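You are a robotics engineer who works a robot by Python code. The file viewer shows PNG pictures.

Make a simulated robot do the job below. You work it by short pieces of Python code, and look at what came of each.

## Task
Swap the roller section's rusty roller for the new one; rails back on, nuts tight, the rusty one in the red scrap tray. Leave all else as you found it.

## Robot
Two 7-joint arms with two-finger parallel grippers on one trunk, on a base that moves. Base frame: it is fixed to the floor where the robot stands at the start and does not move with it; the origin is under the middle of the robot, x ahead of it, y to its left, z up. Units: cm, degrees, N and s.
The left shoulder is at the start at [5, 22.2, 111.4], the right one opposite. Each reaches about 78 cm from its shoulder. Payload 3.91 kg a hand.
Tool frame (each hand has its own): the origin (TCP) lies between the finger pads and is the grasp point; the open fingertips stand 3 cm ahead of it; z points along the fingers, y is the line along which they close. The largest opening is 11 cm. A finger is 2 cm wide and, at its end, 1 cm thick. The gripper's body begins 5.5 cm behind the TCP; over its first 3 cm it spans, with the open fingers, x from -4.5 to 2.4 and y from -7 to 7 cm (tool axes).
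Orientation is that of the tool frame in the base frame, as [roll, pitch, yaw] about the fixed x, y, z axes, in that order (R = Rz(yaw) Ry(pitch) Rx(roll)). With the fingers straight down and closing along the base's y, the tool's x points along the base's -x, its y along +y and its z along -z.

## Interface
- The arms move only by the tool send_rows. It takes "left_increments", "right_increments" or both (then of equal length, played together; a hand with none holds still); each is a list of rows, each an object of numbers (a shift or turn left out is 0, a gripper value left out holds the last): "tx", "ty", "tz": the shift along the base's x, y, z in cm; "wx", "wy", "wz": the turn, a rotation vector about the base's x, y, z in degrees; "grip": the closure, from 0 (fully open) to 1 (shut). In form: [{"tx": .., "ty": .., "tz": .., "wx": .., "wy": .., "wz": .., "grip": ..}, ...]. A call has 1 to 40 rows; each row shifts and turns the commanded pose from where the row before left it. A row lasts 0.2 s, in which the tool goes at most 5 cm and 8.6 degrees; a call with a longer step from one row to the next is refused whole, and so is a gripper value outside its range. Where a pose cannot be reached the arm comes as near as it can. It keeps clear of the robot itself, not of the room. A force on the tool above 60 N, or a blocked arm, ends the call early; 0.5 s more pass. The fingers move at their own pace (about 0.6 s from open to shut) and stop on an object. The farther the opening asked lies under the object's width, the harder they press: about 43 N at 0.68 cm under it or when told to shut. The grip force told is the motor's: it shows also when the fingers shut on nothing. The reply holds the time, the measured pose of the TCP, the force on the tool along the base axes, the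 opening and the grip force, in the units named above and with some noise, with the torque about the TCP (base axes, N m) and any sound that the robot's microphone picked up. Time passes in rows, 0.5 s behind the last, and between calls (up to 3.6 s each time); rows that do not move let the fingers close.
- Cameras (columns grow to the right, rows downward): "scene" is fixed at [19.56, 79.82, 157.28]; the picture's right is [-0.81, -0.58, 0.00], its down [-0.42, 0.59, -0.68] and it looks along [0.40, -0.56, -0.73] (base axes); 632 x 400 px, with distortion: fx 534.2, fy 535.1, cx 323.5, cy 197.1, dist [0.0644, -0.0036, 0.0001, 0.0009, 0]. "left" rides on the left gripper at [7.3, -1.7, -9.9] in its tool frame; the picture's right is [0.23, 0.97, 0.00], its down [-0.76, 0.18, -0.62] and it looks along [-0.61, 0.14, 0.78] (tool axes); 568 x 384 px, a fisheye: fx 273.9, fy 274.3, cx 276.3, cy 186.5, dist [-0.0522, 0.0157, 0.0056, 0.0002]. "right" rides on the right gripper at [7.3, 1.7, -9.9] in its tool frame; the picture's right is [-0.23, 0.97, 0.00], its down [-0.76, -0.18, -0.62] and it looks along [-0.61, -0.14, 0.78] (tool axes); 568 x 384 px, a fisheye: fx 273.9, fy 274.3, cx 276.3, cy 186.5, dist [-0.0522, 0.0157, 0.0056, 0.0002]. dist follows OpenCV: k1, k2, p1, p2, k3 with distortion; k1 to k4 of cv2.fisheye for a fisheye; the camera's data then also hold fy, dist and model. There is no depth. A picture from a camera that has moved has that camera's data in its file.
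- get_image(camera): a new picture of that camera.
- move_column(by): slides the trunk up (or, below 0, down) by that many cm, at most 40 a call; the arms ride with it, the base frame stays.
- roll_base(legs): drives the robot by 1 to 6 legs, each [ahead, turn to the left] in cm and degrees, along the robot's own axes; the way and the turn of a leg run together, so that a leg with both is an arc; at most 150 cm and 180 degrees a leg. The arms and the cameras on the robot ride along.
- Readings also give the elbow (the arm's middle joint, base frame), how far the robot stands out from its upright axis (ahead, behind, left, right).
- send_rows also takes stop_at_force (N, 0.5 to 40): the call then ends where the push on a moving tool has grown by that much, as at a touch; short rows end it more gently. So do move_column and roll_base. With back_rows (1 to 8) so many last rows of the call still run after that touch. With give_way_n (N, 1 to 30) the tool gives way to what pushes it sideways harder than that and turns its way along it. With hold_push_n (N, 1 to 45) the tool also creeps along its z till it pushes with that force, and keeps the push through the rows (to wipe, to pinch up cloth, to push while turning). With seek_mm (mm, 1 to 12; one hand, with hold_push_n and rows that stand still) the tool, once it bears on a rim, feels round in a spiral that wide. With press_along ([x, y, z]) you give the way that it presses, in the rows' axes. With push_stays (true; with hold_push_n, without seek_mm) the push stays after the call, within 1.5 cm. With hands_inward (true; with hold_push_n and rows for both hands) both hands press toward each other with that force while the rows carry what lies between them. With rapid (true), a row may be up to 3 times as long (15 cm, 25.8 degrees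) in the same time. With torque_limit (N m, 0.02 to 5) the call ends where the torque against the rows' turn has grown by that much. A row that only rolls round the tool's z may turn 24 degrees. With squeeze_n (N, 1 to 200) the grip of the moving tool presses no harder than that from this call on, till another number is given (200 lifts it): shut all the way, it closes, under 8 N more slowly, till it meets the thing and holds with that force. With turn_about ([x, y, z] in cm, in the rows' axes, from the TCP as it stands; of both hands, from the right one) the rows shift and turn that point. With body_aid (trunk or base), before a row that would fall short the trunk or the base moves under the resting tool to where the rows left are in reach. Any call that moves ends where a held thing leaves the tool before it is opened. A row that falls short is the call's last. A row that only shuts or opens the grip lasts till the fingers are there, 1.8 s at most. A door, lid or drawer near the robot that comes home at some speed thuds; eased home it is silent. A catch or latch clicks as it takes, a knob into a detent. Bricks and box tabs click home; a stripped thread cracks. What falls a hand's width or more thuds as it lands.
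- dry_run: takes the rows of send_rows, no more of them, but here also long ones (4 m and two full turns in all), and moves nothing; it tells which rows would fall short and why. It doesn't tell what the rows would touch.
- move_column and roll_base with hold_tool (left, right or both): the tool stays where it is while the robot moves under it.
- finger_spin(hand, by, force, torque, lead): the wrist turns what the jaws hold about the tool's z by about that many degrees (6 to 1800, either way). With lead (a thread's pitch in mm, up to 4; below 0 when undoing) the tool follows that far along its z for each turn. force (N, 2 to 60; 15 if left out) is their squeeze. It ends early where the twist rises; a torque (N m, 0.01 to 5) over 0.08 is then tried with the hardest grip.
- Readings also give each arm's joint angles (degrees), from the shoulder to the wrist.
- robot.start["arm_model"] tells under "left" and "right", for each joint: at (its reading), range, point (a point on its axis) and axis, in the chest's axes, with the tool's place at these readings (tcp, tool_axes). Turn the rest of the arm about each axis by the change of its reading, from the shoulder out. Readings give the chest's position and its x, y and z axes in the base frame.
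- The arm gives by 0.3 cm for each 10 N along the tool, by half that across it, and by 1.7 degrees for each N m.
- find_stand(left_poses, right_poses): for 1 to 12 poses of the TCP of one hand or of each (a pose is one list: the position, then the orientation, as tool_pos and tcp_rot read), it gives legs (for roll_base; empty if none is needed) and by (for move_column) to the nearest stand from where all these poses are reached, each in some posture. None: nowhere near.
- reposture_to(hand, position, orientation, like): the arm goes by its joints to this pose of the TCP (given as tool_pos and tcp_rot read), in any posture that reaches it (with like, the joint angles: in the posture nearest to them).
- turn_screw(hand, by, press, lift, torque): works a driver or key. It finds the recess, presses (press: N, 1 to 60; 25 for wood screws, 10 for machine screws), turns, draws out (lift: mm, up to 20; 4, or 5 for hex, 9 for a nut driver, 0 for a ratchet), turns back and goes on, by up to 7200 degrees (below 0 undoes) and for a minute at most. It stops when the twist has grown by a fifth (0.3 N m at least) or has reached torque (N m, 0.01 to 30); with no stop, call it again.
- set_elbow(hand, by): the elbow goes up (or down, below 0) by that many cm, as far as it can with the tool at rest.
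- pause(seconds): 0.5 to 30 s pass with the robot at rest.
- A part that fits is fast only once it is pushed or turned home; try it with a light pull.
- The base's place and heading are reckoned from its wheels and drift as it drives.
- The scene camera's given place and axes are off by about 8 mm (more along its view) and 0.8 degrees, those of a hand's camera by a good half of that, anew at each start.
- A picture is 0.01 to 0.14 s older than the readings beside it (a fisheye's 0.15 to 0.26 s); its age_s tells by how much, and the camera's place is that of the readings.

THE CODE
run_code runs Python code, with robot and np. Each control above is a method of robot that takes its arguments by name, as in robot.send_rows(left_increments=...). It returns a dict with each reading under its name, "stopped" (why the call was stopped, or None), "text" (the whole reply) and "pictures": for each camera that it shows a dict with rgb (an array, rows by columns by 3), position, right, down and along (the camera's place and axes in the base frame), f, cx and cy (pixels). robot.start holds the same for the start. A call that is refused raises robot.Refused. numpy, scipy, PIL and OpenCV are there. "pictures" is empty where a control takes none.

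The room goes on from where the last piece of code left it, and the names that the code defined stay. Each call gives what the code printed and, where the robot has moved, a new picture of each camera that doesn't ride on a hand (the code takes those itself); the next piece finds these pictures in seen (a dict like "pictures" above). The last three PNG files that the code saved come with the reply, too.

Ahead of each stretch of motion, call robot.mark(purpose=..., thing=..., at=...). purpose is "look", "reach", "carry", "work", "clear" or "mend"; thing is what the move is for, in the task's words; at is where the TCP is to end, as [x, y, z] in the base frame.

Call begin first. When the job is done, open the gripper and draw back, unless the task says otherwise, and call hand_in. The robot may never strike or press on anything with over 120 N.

Request:
begin()

```text
The code runs in /workdir/runs/start0.
time_s: 0.0
left_tool_pos: [31.65, 41.42, 107.72]
left_tcp_rot: [179.9, -0.1, -179.9]
left_ft_force: [-0.2, -0.9, -0.3]
left_ft_torque: [-0.02, 0.0, 0.01]
left_grip_width: 10.96
left_grip_force: 0.1
left_joint angles: [13.2, 107.7, 5.0, 111.6, 113.3, -100.2, 22.4]
left_elbow: [4.44, 50.45, 120.78]
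right_tool_pos: [33.72, 5.64, 104.22]
right_tcp_rot: [179.8, 0.0, 180.0]
right_ft_force: [-0.4, 0.3, -0.1]
right_ft_torque: [0.0, 0.0, 0.04]
right_grip_width: 11.0
right_grip_force: 0.1
right_joint angles: [99.5, 4.2, -77.0, 97.3, -78.6, 102.1, -84.5]
right_elbow: [34.23, -22.21, 116.87]
trunk travel left (down, up): [-35.6, 12.6]
robot x, y, heading: [-0.13, -0.08, -0.0]
stands out: [40.1, 29.3, 57.3, 29.3]
chest position: [0.03, -0.03, 111.25]
chest axes: [[1.0, 0.0, 0.0], [0.0, 1.0, 0.0], [0.0, 0.0, 1.0]]
at 0 s; pictures: scene
```

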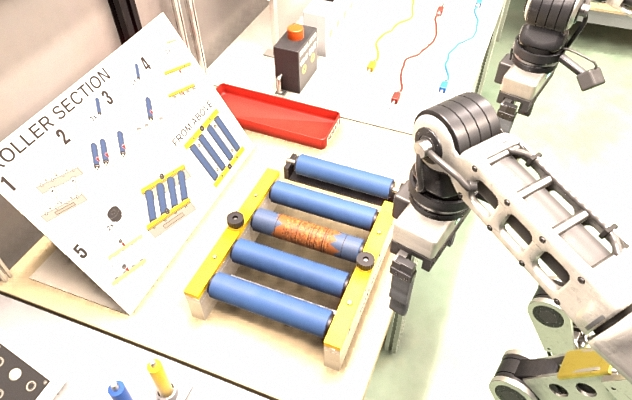

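```python
from PIL import Image
import cv2, json
print(robot.start.keys())
print(robot.start['arm_model'])
print([m for m in dir(robot) if not m.startswith('_')])
def save(p,name,s=2,crop=None):
    im=Image.fromarray(p['rgb'] if isinstance(p,dict) else p)
    if crop: im=im.crop(crop)
    im=im.resize((int(im.width*s),int(im.height*s)),Image.LANCZOS); im.save(name)
P={}
for c in ['scene','left','right']:
    r=robot.get_image(camera=c)
    P[c]=r['pictures'][c]
    print({k:v for k,v in P[c].items() if k!='rgb'})
    save(P[c],c+'.png',2.5)
```

```text
dict_keys(['stopped', 'text', 'time_s', 'left_tool_pos', 'left_tcp_rot', 'left_ft_force', 'left_ft_torque', 'left_grip_width', 'left_grip_force', 'left_joint angles', 'left_elbow', 'right_tool_pos', 'right_tcp_rot', 'right_ft_force', 'right_ft_torque', 'right_grip_width', 'right_grip_force', 'right_joint angles', 'right_elbow', 'trunk travel left (down, up)', 'robot x, y, heading', 'stands out', 'chest position', 'chest axes', 'pictures', 'arm_model'])
{'left': {'at': [13.19, 107.69, 5.02, 111.59, 113.25, -100.24, 22.42], 'range': [[-66.0, 170.0], [-23.0, 147.0], [-147.0, 147.0], [2.0, 144.0], [-164.0, 164.0], [-115.0, 115.0], [-172.0, 172.0]], 'point': [[5.0, 15.78, 0.0], [5.0, 22.22, 0.0], [4.38, 30.73, 2.64], [4.84, 50.52, 9.42], [13.79, 48.82, 11.84], [31.61, 41.47, 15.33], [31.61, 41.47, 9.83]], 'axis': [[0.0, -1.0, 0.0], [0.9736, 0.0, 0.2281], [0.0693, -0.9527, -0.2959], [0.3018, 0.3028, -0.904], [-0.9096, 0.3753, -0.1779], [-0.3814, -0.9244, -0.0002], [-0.0002, -0.0001, 1.0]], 'slides': [False, False, False, False, False, False, False], 'tcp': [31.61, 41.47, -3.67], 'tool_axes': [[-1.0, 0.0, -0.0002], [0.0, 1.0, 0.0001], [0.0002, 0.0001, -1.0]]}, 'right': {'at': [99.49, 4.21, -77.04, 97.33, -78.63, 102.07, -84.55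], 'range': [[-66.0, 170.0], [-23.0, 147.0], [-147.0, 147.0], [2.0, 144.0], [-164.0, 164.0], [-115.0, 115.0], [-172.0, 172.0]], 'point': [[5.0, -15.78, 0.0], [5.0, -22.22, 0.0], [13.78, -22.88, 1.47], [34.34, -22.47, 5.36], [35.45, -13.39, 7.68], [33.65, 5.67, 11.8], [33.65, 5.67, 6.3]], 'axis': [[0.0, -1.0, 0.0], [0.165, 0.0, -0.9863], [0.9836, -0.0735, 0.1645], [-0.177, -0.2236, 0.9585], [-0.0921, 0.9733, 0.2101], [-0.9956, -0.0942, -0.0001], [0.0, 0.001, -1.0]], 'slides': [False, False, False, False, False, False, False], 'tcp': [33.65, 5.69, -7.2], 'tool_axes': [[-1.0, 0.0008, 0.0], [0.0008, 1.0, 0.001], [0.0, 0.001, -1.0]]}}
['Refused', 'start']
{'position': array([ 19.56,  79.82, 157.28]), 'right': array([-0.8138, -0.5812,  0.    ]), 'down': array([-0.4239,  0.5936, -0.6841]), 'along': array([ 0.3976, -0.5567, -0.7294]), 'f': 534.2, 'cx': 323.5, 'cy': 197.1, 'fy': 535.1, 'dist': array([ 0.0644, -0.0036,  0.0001,  0.0009,  0.    ]), 'model': 'radial', 'age_s': 0.094}
{'position': array([ 24.32,  39.72, 117.54]), 'right': array([-2.265e-01,  9.740e-01,  5.000e-04]), 'down': array([0.762 , 0.1769, 0.6229]), 'along': array([ 0.6067,  0.1415, -0.7823]), 'f': 273.9, 'cx': 276.3, 'cy': 186.5, 'fy': 274.3, 'dist': array([-0.0522,  0.0157,  0.0056,  0.0002]), 'model': 'fisheye', 'age_s': 0.2}
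{'position': array([ 26.36,   7.19, 114.08]), 'right': array([2.275e-01, 9.738e-01, 7.000e-04]), 'down': array([ 0.7607, -0.1782,  0.6242]), 'along': array([ 0.6079, -0.1415, -0.7813]), 'f': 273.9, 'cx': 276.3, 'cy': 186.5, 'fy': 274.3, 'dist': array([-0.0522,  0.0157,  0.0056,  0.0002]), 'model': 'fisheye', 'age_s': 0.245}
at 0 s; pictures: scene.png, left.png, right.png
```

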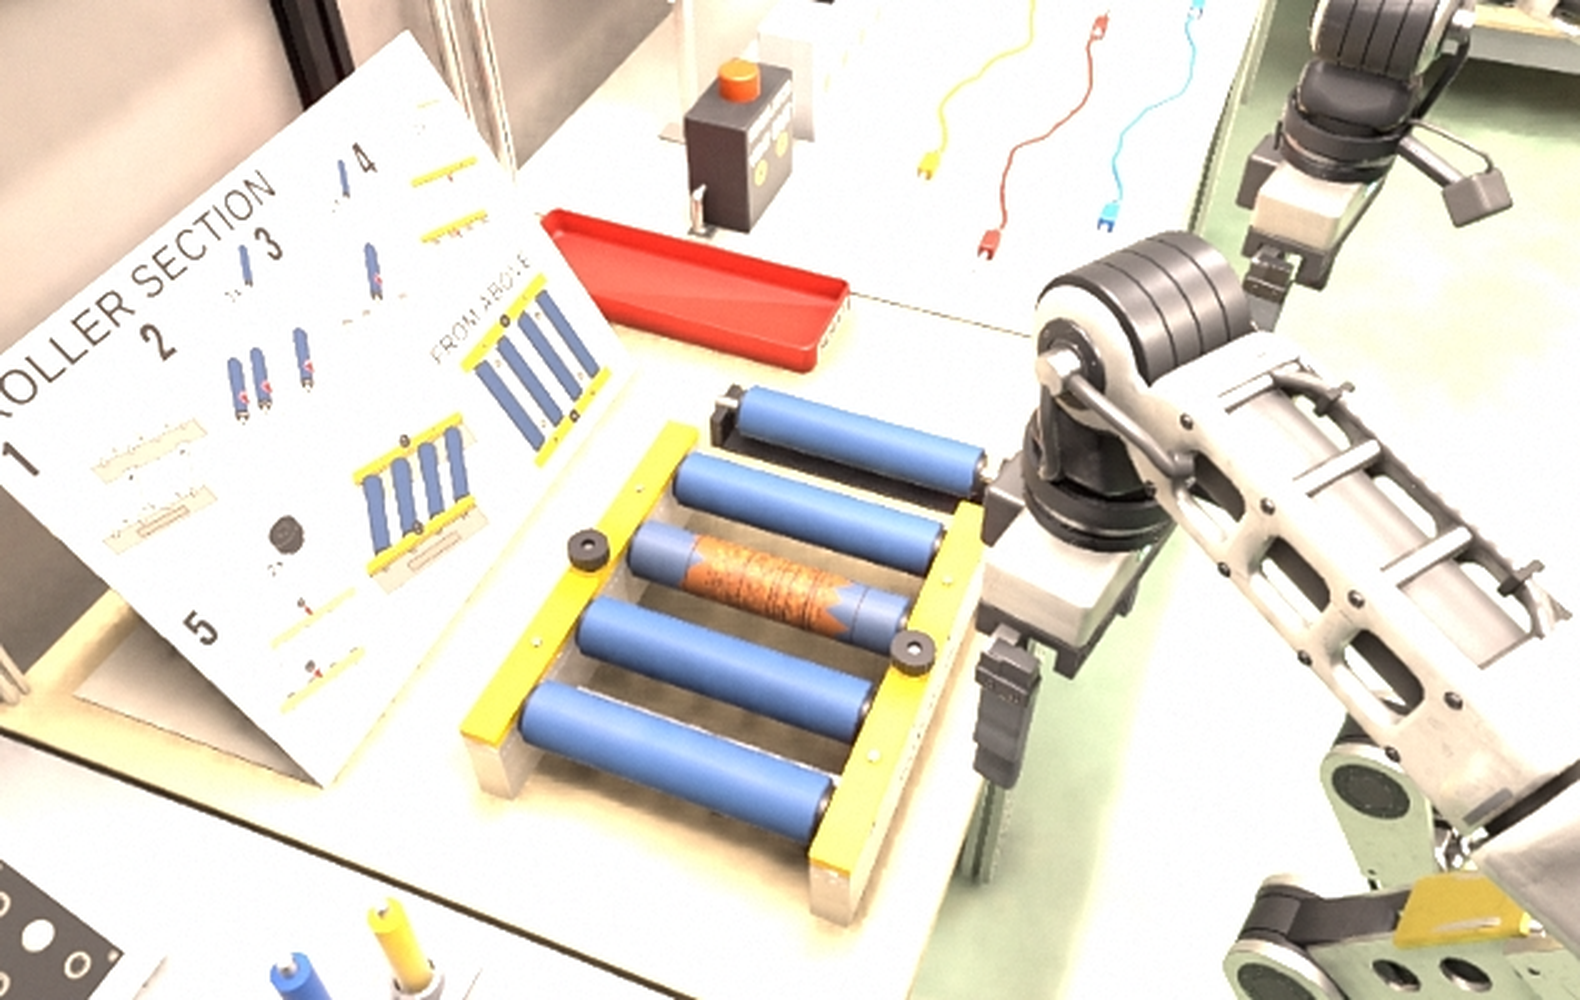

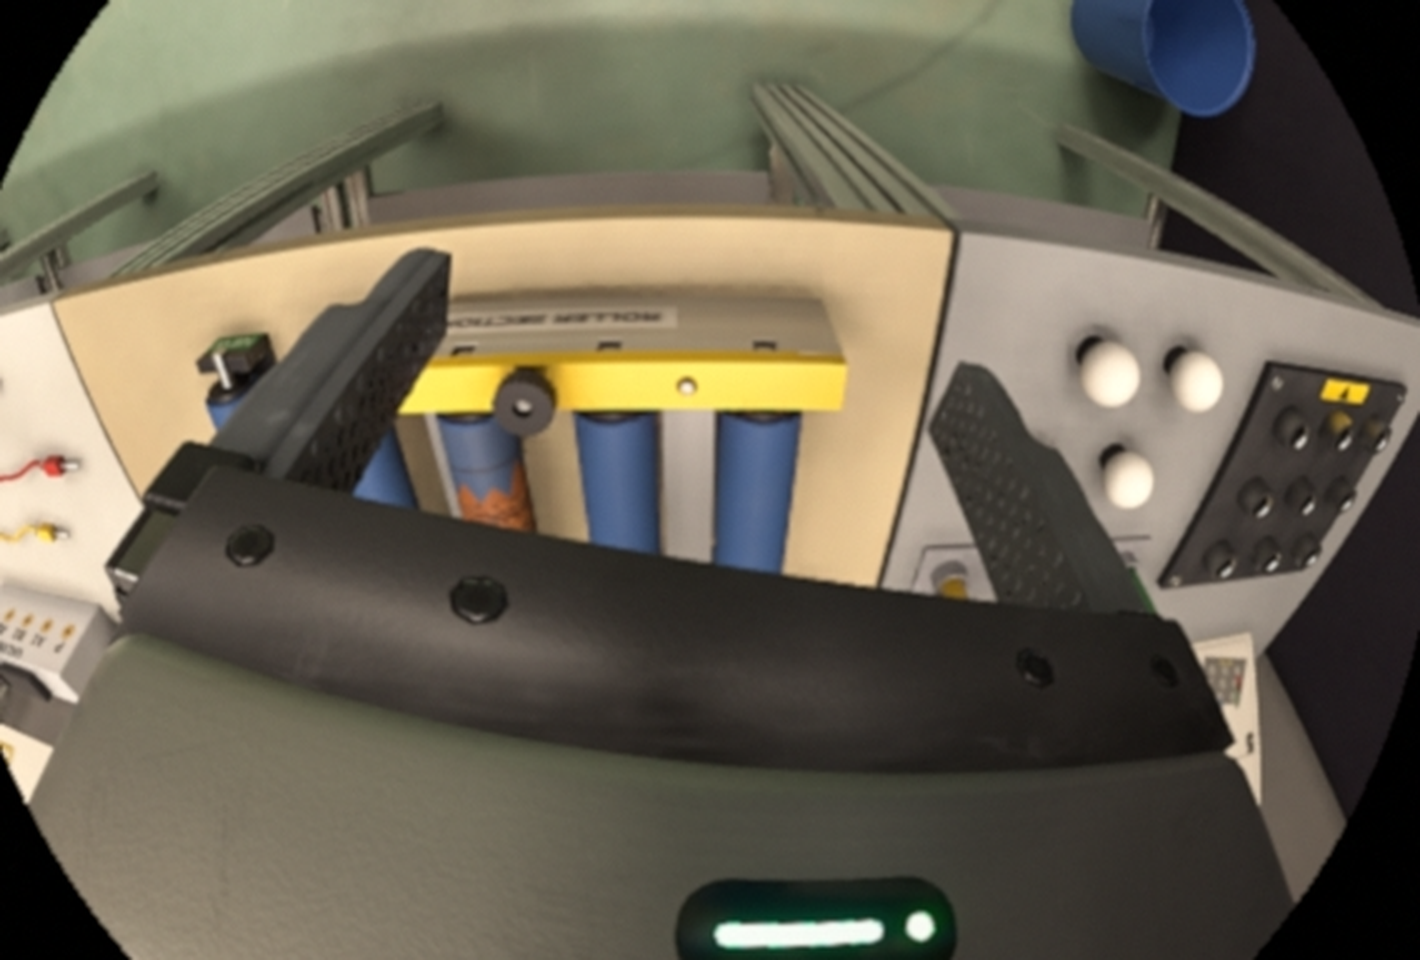

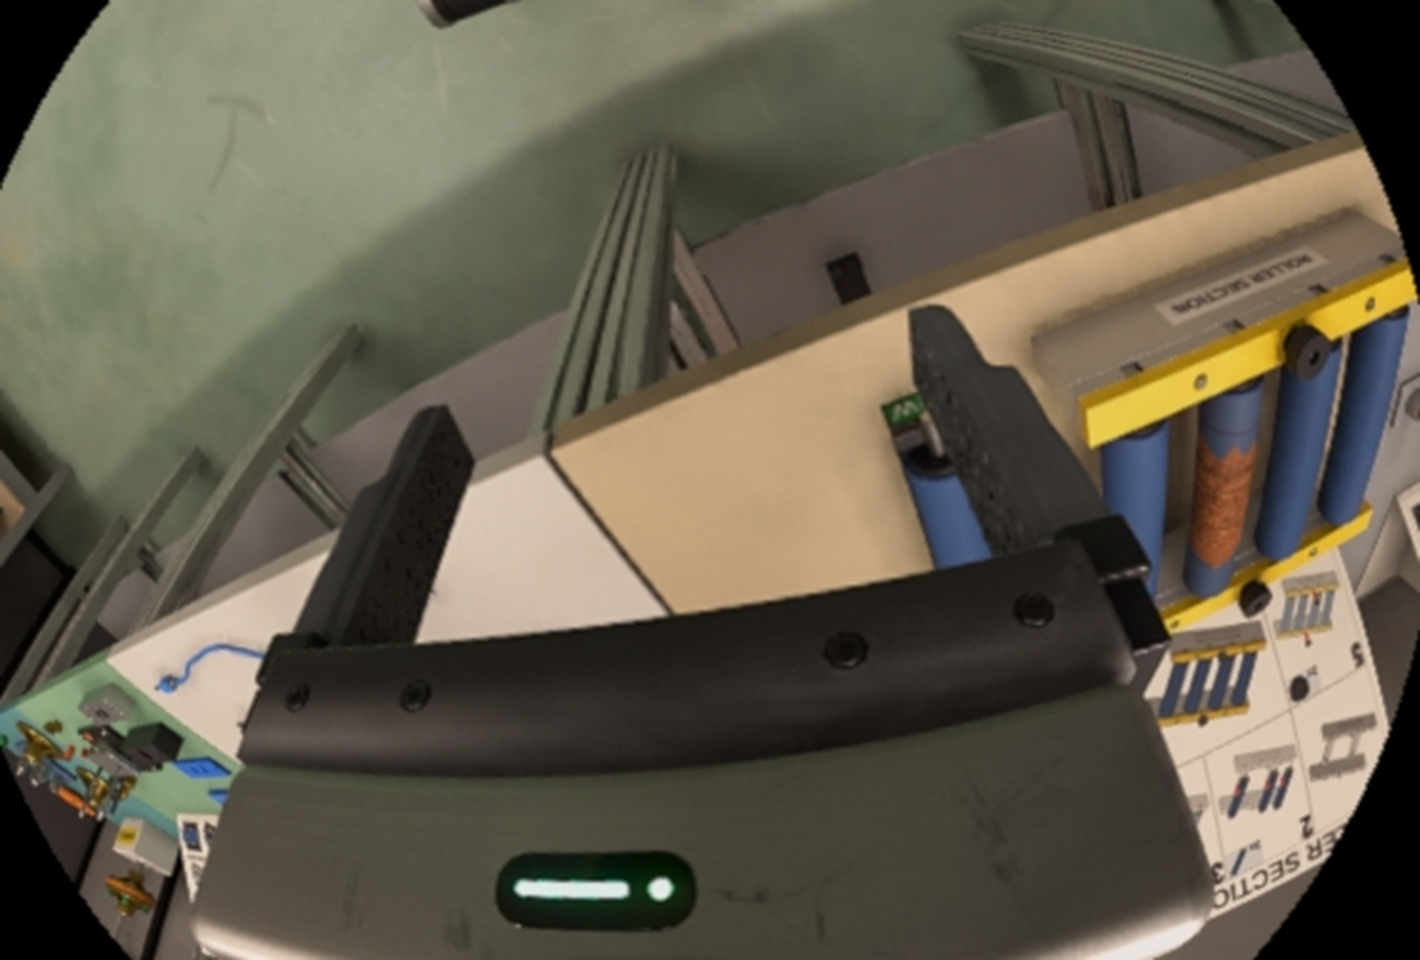

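```python
def shot(c,n=4):
    ps=[robot.get_image(camera=c)['pictures'][c] for _ in range(n)]
    p=dict(ps[-1]); p['rgb']=np.mean([q['rgb'].astype(float) for q in ps],0).round().astype(np.uint8)
    for k in ['position','right','down','along']: p[k]=np.mean([q[k] for q in ps],0)
    return p
def K(p): return np.array([[p['f'],0,p['cx']],[0,p['fy'],p['cy']],[0,0,1.]])
def Rc(p):
    M=np.array([p['right'],p['down'],p['along']],float); u,s,vt=np.linalg.svd(M); return u@vt
def ray(p,uv):
    uv=np.array(uv,float).reshape(1,1,2)
    if p['model']=='fisheye': n=cv2.fisheye.undistortPoints(uv,K(p),np.array(p['dist'],float))[0,0]
    else: n=cv2.undistortPoints(uv,K(p),np.array(p['dist'],float))[0,0]
    d=Rc(p).T@np.array([n[0],n[1],1]); return np.array(p['position'],float),d/np.linalg.norm(d)
def proj(p,X):
    X=np.array(X,float).reshape(-1,3); c=(X-p['position'])@Rc(p).T
    if p['model']=='fisheye':
        r=np.hypot(c[:,0],c[:,1]); th=np.arctan2(r,c[:,2]); k=p['dist']
        td=th*(1+k[0]*th**2+k[1]*th**4+k[2]*th**6+k[3]*th**8)
        uv=np.c_[p['cx']+p['f']*td*c[:,0]/r,p['cy']+p['fy']*td*c[:,1]/r]
    else:
        uv=cv2.projectPoints(c,np.zeros(3),np.zeros(3),K(p),np.array(p['dist'],float))[0][:,0]
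    return uv
def onz(p,uv,z):
    o,d=ray(p,uv); return o+d*(z-o[2])/d[2]
def tri(*obs):
    A=np.zeros((3,3));b=np.zeros(3);rs=[]
    for p,uv in obs:
        o,d=ray(p,uv);M=np.eye(3)-np.outer(d,d);A+=M;b+=M@o;rs.append((o,M))
    X=np.linalg.solve(A,b); return X.round(2),[round(float(np.linalg.norm(M@(X-o))),2) for o,M in rs]
from PIL import ImageDraw
def zoom(p,name,box,s=6,pts=None,grid=10,gamma=1):
    a=p['rgb'] if isinstance(p,dict) else p
    if gamma!=1: a=(255*(a/255.)**gamma).astype(np.uint8)
    im=Image.fromarray(a).crop(box); im=im.resize((im.width*s,im.height*s),Image.BICUBIC)
    d=ImageDraw.Draw(im)
    if grid:
        for x in range((box[0]//grid+1)*grid,box[2],grid):
            X=(x-box[0]+.5)*s; d.line([X,0,X,8],fill=(255,0,255)); d.text((X-8,9),str(x),fill=(255,0,255))
            for y in range((box[1]//grid+1)*grid,box[3],grid):
                Y=(y-box[1]+.5)*s; d.point([X,Y],fill=(255,0,255))
        for y in range((box[1]//grid+1)*grid,box[3],grid):
            Y=(y-box[1]+.5)*s; d.line([0,Y,8,Y],fill=(255,0,255)); d.text((10,Y-5),str(y),fill=(255,0,255))
    if pts is not None:
        for u,v in pts:
            X=(u-box[0]+.5)*s;Y=(v-box[1]+.5)*s; d.ellipse([X-1.5,Y-1.5,X+1.5,Y+1.5],fill=(0,255,0))
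    im.save(name)
np.set_printoptions(precision=2,suppress=True,linewidth=150)
S0=shot('scene',6);L0=shot('left');R0=shot('right')
zoom(S0,'a.png',(0,10,260,320),4,gamma=2.5,grid=0)
zoom(S0,'b.png',(170,140,420,380),5,gamma=1.5)
zoom(L0,'c.png',(60,90,360,240),5)
```

```text
at 0 s; pictures: a.png, b.png, c.png
```

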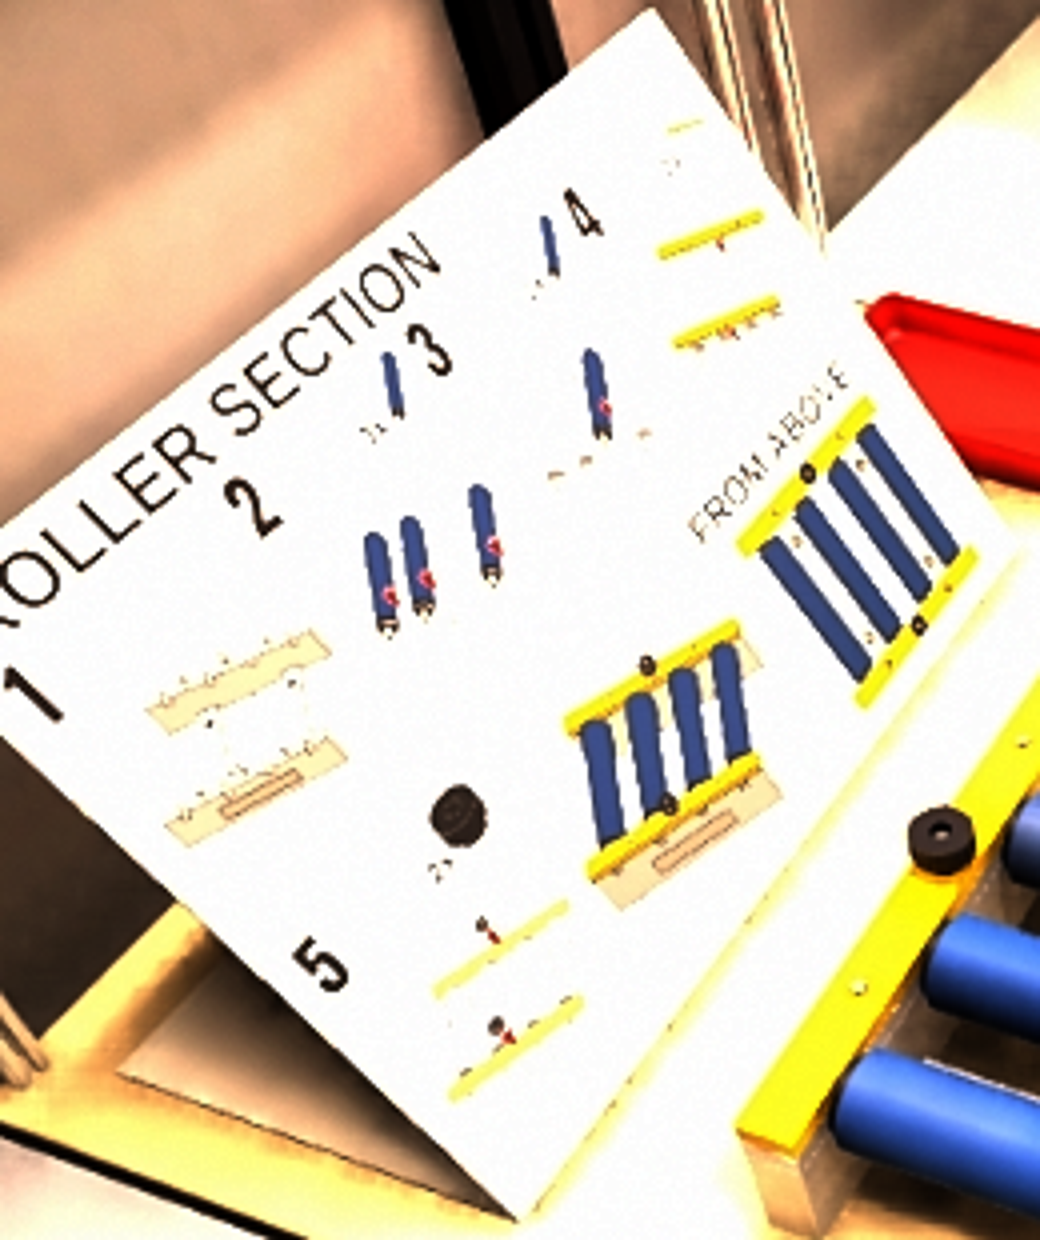

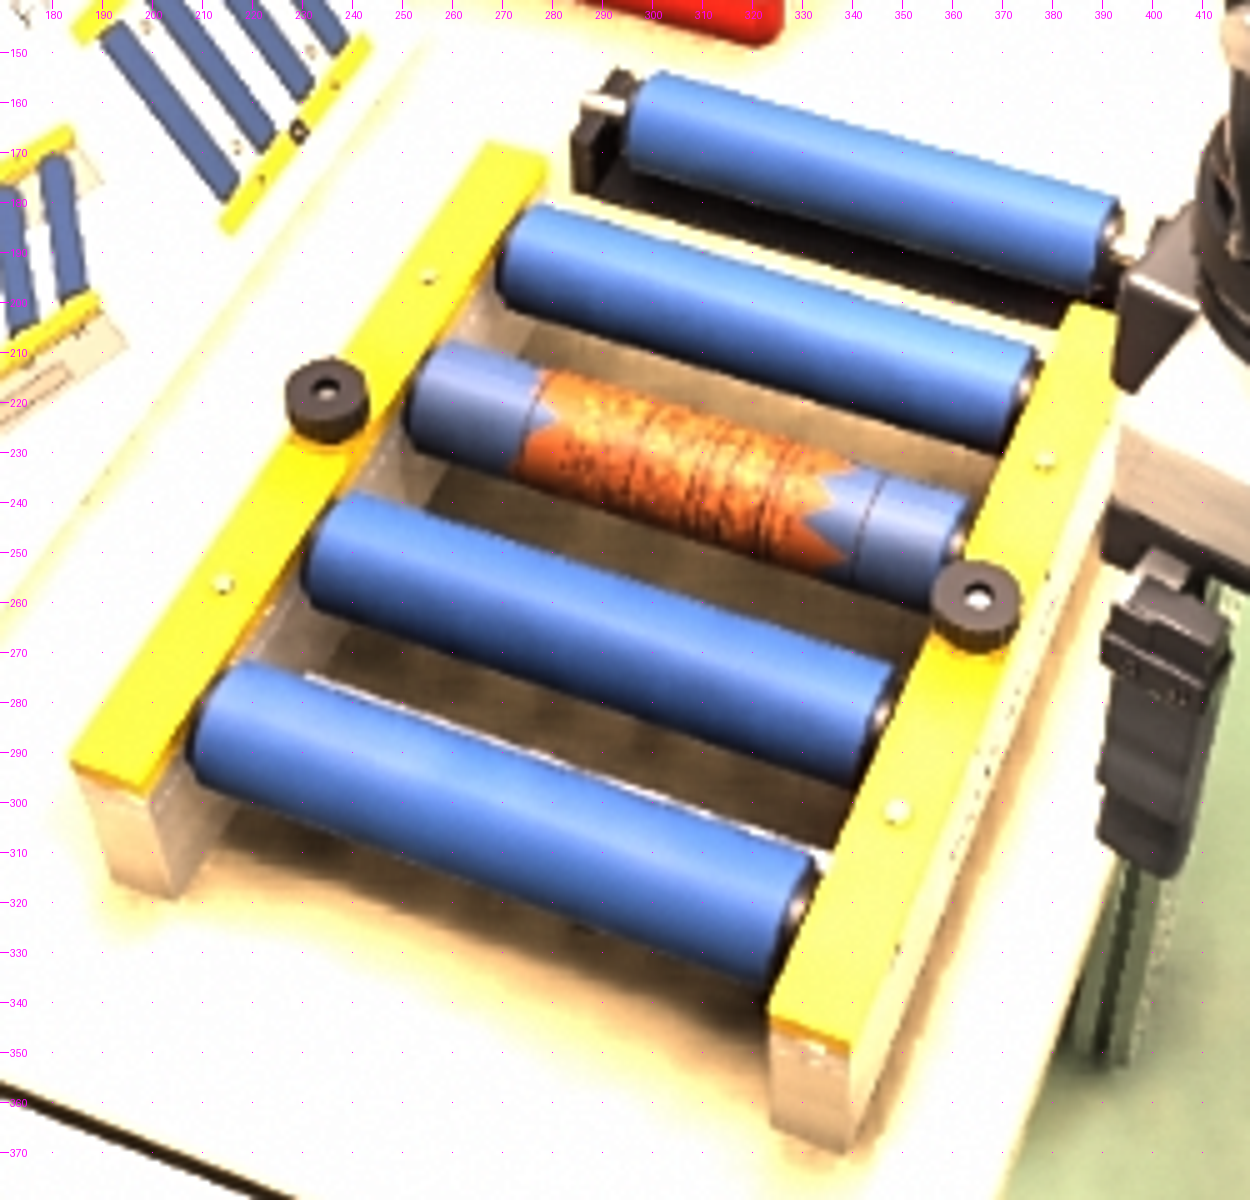

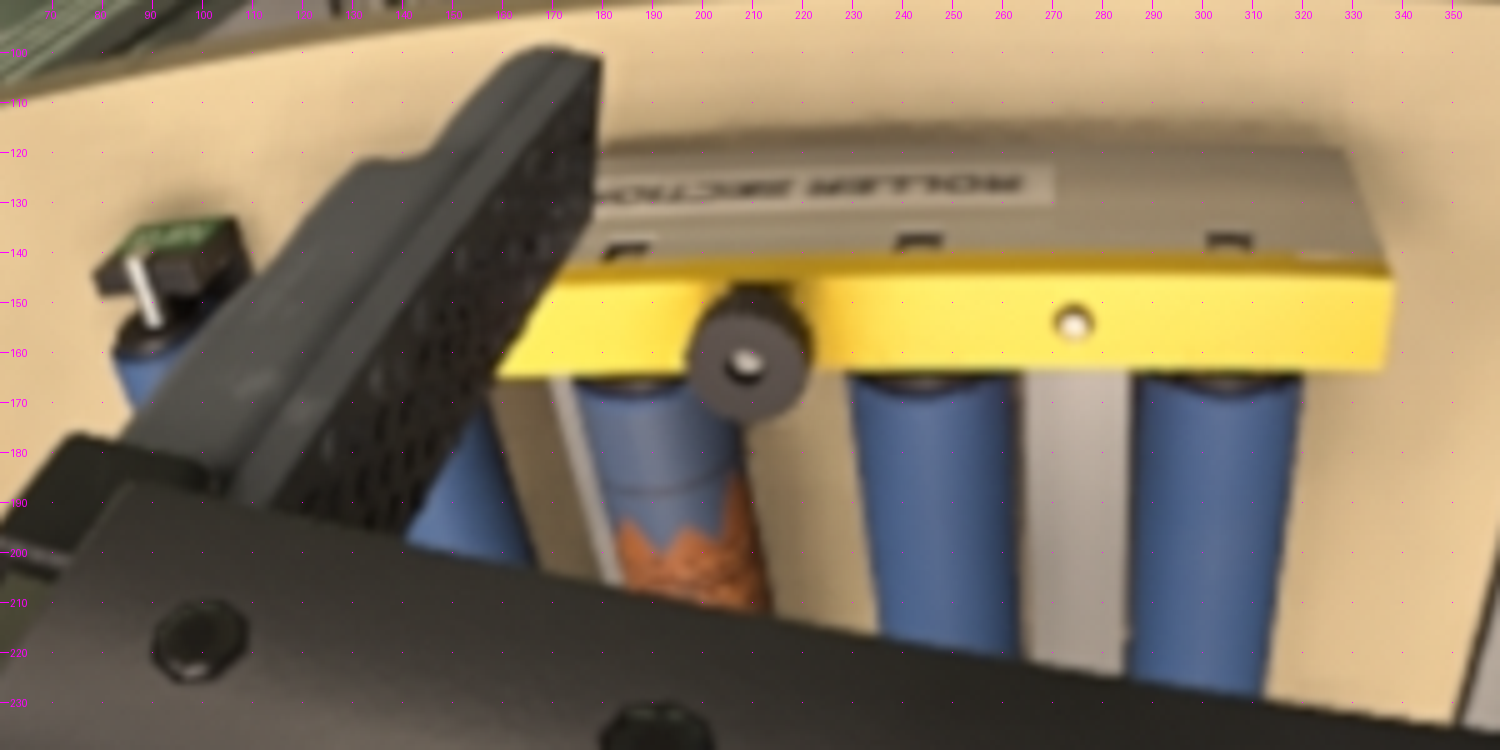

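```python
zoom(R0,'a.png',(340,70,568,270),6,gamma=0.8)
zoom(R0['rgb'][::-1,::-1].copy(),'b.png',(0,10,130,180),7,grid=0)
zoom(S0,'c.png',(190,60,420,210),6,gamma=2)
```

```text
at 0 s; pictures: a.png, b.png, c.png
```

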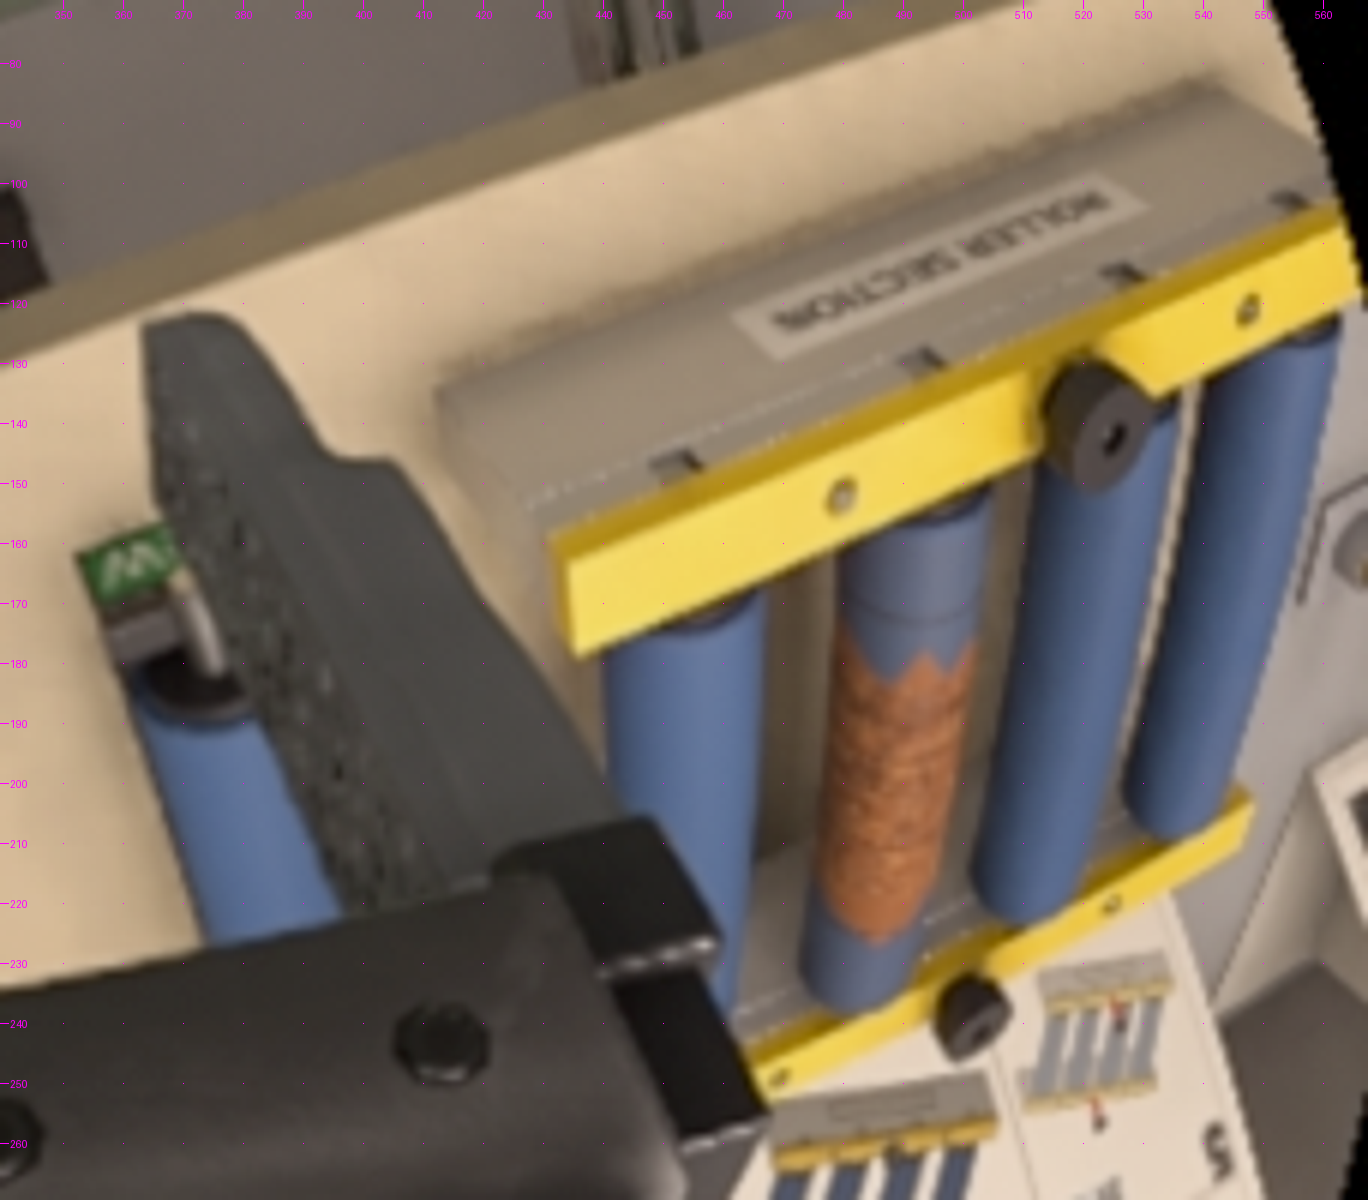

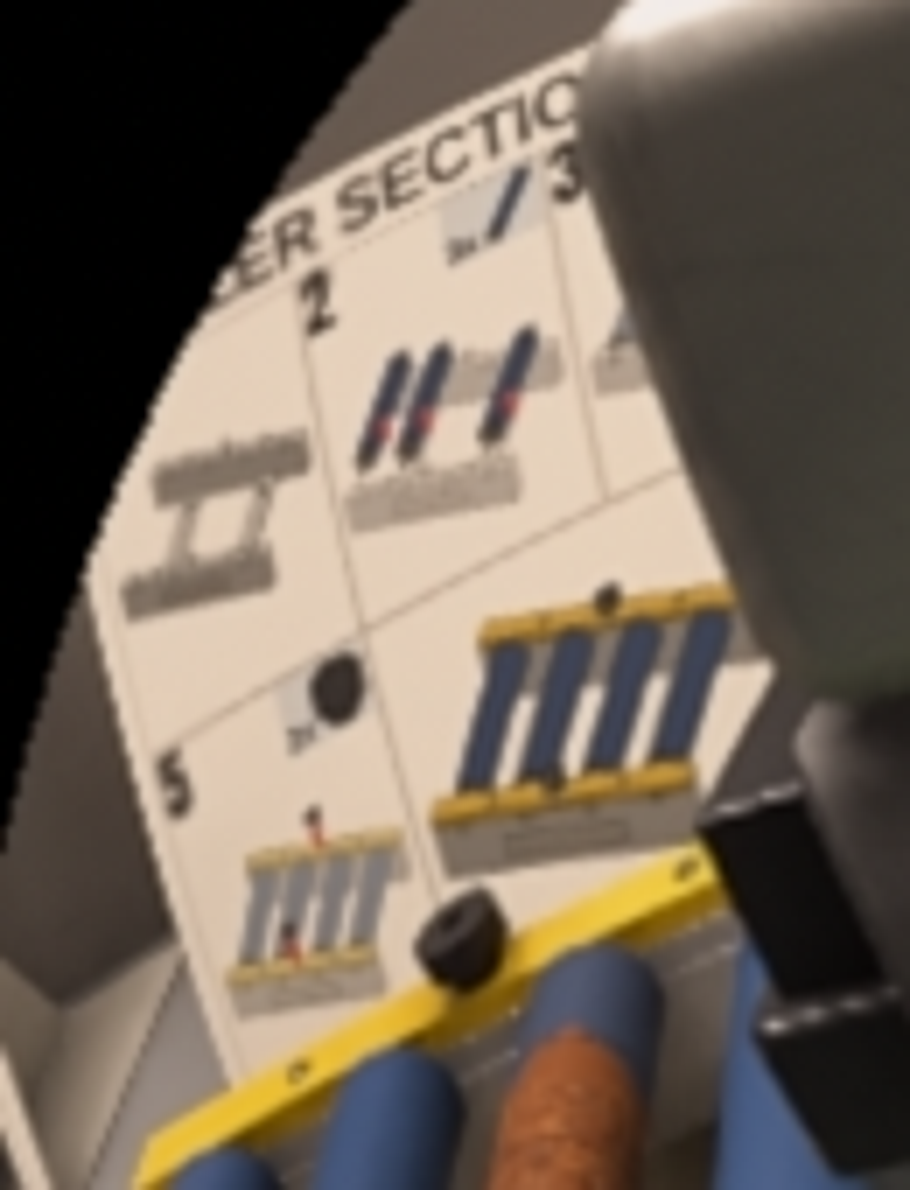

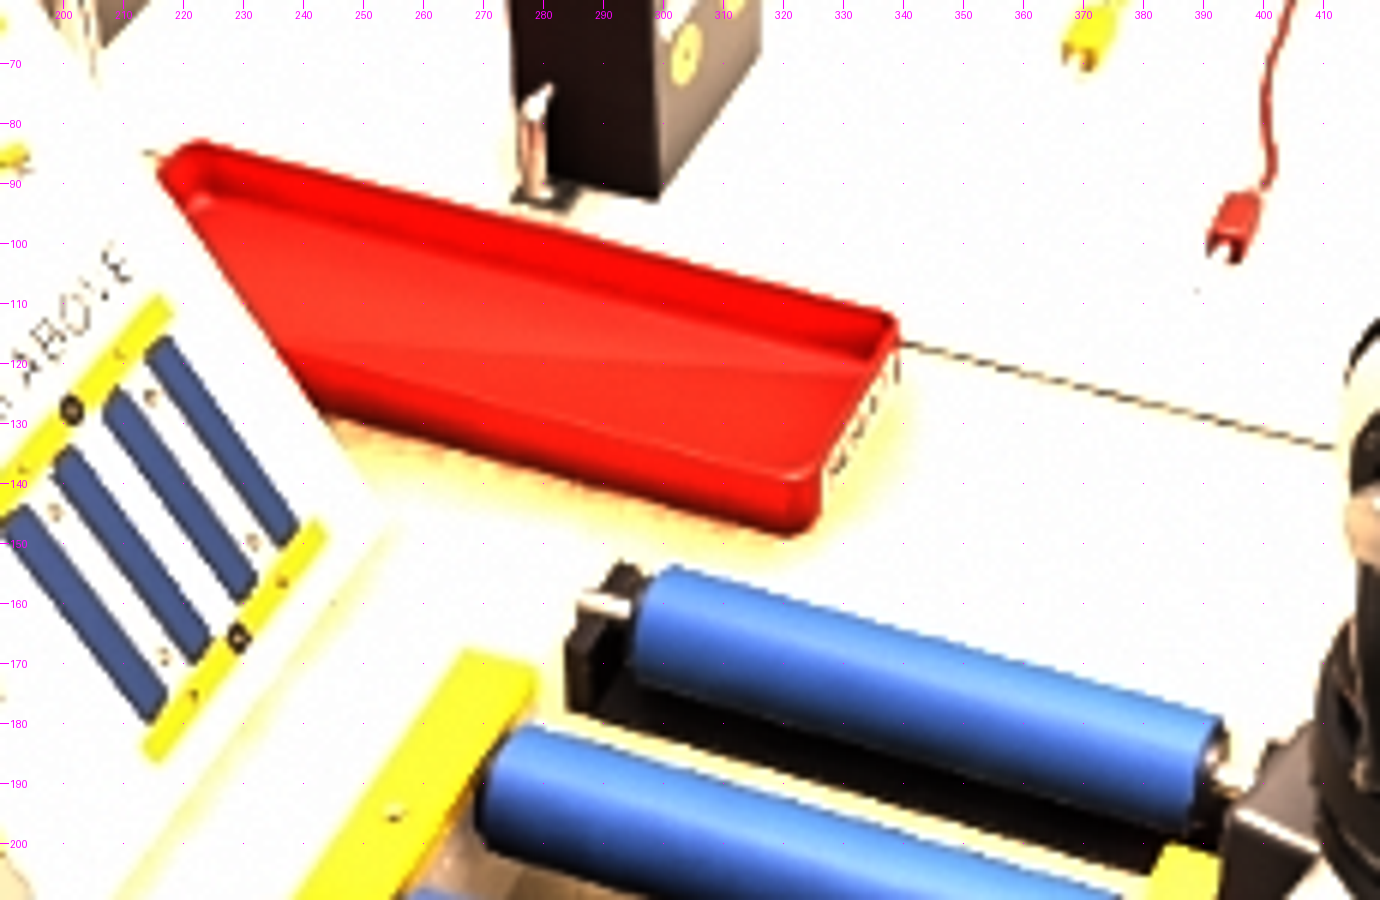

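```python
F={
'nutN':dict(S=(364.9,258.5),L=(208.9,163.1),R=(525,141.7)),
'nutF':dict(S=(234.7,217.5),R=(503.3,240.7)),
'pinN+':dict(S=(348.9,301.9),L=(274.3,154.1),R=(547.5,121.3)),
'pinN-':dict(S=(378.5,231.5),R=(479.8,152.2)),
'pinF+':dict(S=(214.1,256.3),R=(524.8,220.2)),
'pinF-':dict(S=(255.3,194.9),R=(469.5,249)),
'rN+near':dict(S=(339.5,347.5),L=(338.3,145.3)),
'rN+far':dict(S=(323.5,341.9),L=(336.1,163.1)),
'rN-far':dict(S=(383.9,199.9),R=(435.8,179.2)),
'rF+far':dict(S=(183.9,290.5),R=(546.8,210.5)),
'bot+near':dict(S=(339,370),L=(328.1,119.5),R=(541.7,84.2)),
}
C=dict(S=S0,L=L0,R=R0)
for k,v in F.items():
    print(k,*tri(*[(C[c],uv) for c,uv in v.items()]))
    if len(v)==3: print('    LR',*tri((L0,v['L']),(R0,v['R'])))
```

```text
nutN [42.99 36.25 91.89] [0.37, 0.39, 0.6]
    LR [42.95 36.03 92.19] [0.45, 0.45]
nutF [64.99 41.47 91.86] [0.62, 0.62]
pinN+ [41.33 43.33 90.2 ] [0.29, 0.41, 0.69]
    LR [41.5  43.36 90.19] [0.55, 0.55]
pinN- [44.89 29.39 90.18] [0.44, 0.44]
pinF+ [63.41 48.36 90.15] [0.65, 0.65]
pinF- [66.78 34.45 90.07] [0.61, 0.61]
rN+near [37.93 50.24 90.41] [0.14, 0.14]
rN+far [40.23 50.83 90.46] [0.06, 0.06]
rN-far [47.86 22.71 90.09] [0.47, 0.47]
rF+far [62.68 55.55 90.3 ] [0.73, 0.73]
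bot+near [38.47 50.01 82.99] [0.31, 0.65, 0.83]
    LR [38.85 50.55 82.35] [0.68, 0.68]
at 0 s; pictures: none, as the robot has not moved
```

```python
from scipy.optimize import least_squares
from scipy.spatial.transform import Rotation as Ro
def adj(p,d):
    # d: shift(3, camera axes), rot(3 deg, camera axes)
    R=Rc(p); q=dict(p); q['position']=np.array(p['position'])+R.T@d[:3]
    R2=Ro.from_rotvec(np.radians(d[3:6])).as_matrix().T@R
    q['right'],q['down'],q['along']=R2; return q
names=dict(x=54,y=38.9,yaw=13.4,zt=83,zr=90.2,h=11.3,w=1.2,l=14.5,pin=7.2,nh=1.7)
def W(m,u,v,z):
    a=np.radians(m['yaw']); return np.array([m['x']+u*np.cos(a)-v*np.sin(a),m['y']+u*np.sin(a)+v*np.cos(a),z])
def pt(m,k):
    h,w,l,zr=m['h'],m['w'],m['l'],m['zr']
    T={'nutN':(-h,0,zr+m['nh']),'nutF':(h,0,zr+m['nh']),'pinN+':(-h,m['pin'],zr),'pinN-':(-h,-m['pin'],zr),'pinF+':(h,m['pin'],zr),'pinF-':(h,-m['pin'],zr),
     'bot+near':(-h-w,l,m['zt']),'bot-near':(-h-w,-l,m['zt'])}
    for a,sa in (('N',-1),('F',1)):
        for b,sb in (('+',1),('-',-1)):
            for c,sc in (('near',-1),('far',1)): T['r'+a+b+c]=(sa*h+sc*w,sb*l,zr)
    return W(m,*T[k])
F['rN-near']=dict(R=(434,162.8)); F['bot-near']=dict(R=(412.3,134.8)); F['rF+near']=dict(S=(198.1,296.1)); F['rF-far']=dict(S=(266.9,167.9)); F['rF-near']=dict(S=(278.9,171.1))
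def res(x):
    m=dict(zip(names,x[18:])); cs={c:adj(C[c],x[6*i:6*i+6]) for i,c in enumerate('SLR')}
    r=[x[:6]/np.array([.5,.5,.8,.5,.5,.5]),x[6:18]/0.3]
    for k,v in F.items():
        for c,uv in v.items(): r.append((proj(cs[c],pt(m,k))[0]-uv)/0.6)
    return np.concatenate(r)
s=least_squares(res,np.r_[np.zeros(18),list(names.values())],loss='soft_l1')
sd=np.sqrt(np.diag(np.linalg.inv(s.jac.T@s.jac)))
M=dict(zip(names,s.x[18:])); print({k:round(v,2) for k,v in M.items()},sd[18:]); print(s.x[:18].reshape(3,6)); print(res(s.x)[18:]*.6)
S0a,L0a,R0a=[adj(C[c],s.x[6*i:6*i+6]) for i,c in enumerate('SLR')]
def UV(X,m=None):
    m=m or M; a=np.radians(m['yaw']); d=np.array(X,float)-[m['x'],m['y'],0]
    return np.array([d[0]*np.cos(a)+d[1]*np.sin(a),-d[0]*np.sin(a)+d[1]*np.cos(a),d[2]])
def top(p,z,name,ur=(-30,40),vr=(-50,35),s=12,step=5,gamma=1):
    us=np.arange(ur[1],ur[0],-1/s); vs=np.arange(vr[1],vr[0],-1/s)
    V,U=np.meshgrid(vs,us); X=W(M,U.ravel(),V.ravel(),np.full(U.size,z)).T
    uv=proj(p,X).reshape(*U.shape,2).astype(np.float32)
    a=cv2.remap(p['rgb'],uv[...,0],uv[...,1],cv2.INTER_CUBIC); a=(255*(a/255.)**gamma).astype(np.uint8)
    im=Image.fromarray(a); d=ImageDraw.Draw(im)
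    for u in np.arange(np.ceil(ur[0]/step)*step,ur[1],step):
        d.text((2,(ur[1]-u)*s-5),f'u{u:g}',fill=(255,0,255))
        for v in np.arange(np.ceil(vr[0]/step)*step,vr[1],step):
            x,y=(vr[1]-v)*s,(ur[1]-u)*s; d.ellipse([x-1,y-1,x+1,y+1],fill=(255,0,255))
    for v in np.arange(np.ceil(vr[0]/step)*step,vr[1],step): d.text(((vr[1]-v)*s-8,2),f'v{v:g}',fill=(255,0,255))
    im.save(name)
top(S0a,M['zt'],'a.png',gamma=2); top(L0a,M['zt'],'b.png'); top(R0a,M['zt'],'c.png')
print(UV([0,0,0]),UV([5,22.2,111]))
```

```text
{'x': np.float64(53.28), 'y': np.float64(38.78), 'yaw': np.float64(13.48), 'zt': np.float64(83.89), 'zr': np.float64(90.83), 'h': np.float64(11.13), 'w': np.float64(1.21), 'l': np.float64(14.22), 'pin': np.float64(7.11), 'nh': np.float64(1.69)} [0.55 0.33 0.33 0.67 0.59 0.15 0.03 0.16 0.09 0.08]
[[-0.01 -0.44 -0.7   0.14  0.35  0.41]
 [-0.19  0.11  0.95 -0.03 -0.09 -0.09]
 [ 0.05 -0.43 -0.35  0.15  0.37 -0.37]]
[ 0.12 -0.2   0.28  0.19 -0.53  0.24  0.17  0.26 -0.14  0.3   0.04  0.18  0.08 -0.03 -0.18 -0.32 -0.22  0.26  0.06 -0.18  0.43  0.67  0.32 -0.16
  0.2   0.45  0.24  0.16  0.34 -0.49 -0.17 -0.09 -0.17 -0.9  -0.38  0.12  0.1   0.12 -0.03 -0.73 -0.71  0.26 -0.33 -0.1  -0.15  0.33  0.08 -0.17
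  1.87 -0.15  0.41  0.66 -0.32  0.05 -0.59 -0.27  0.09 -0.64  0.15 -0.46]
[-60.85 -25.29   0.  ] [-50.82  -4.87 111.  ]
at 0 s; pictures: a.png, b.png, c.png
```

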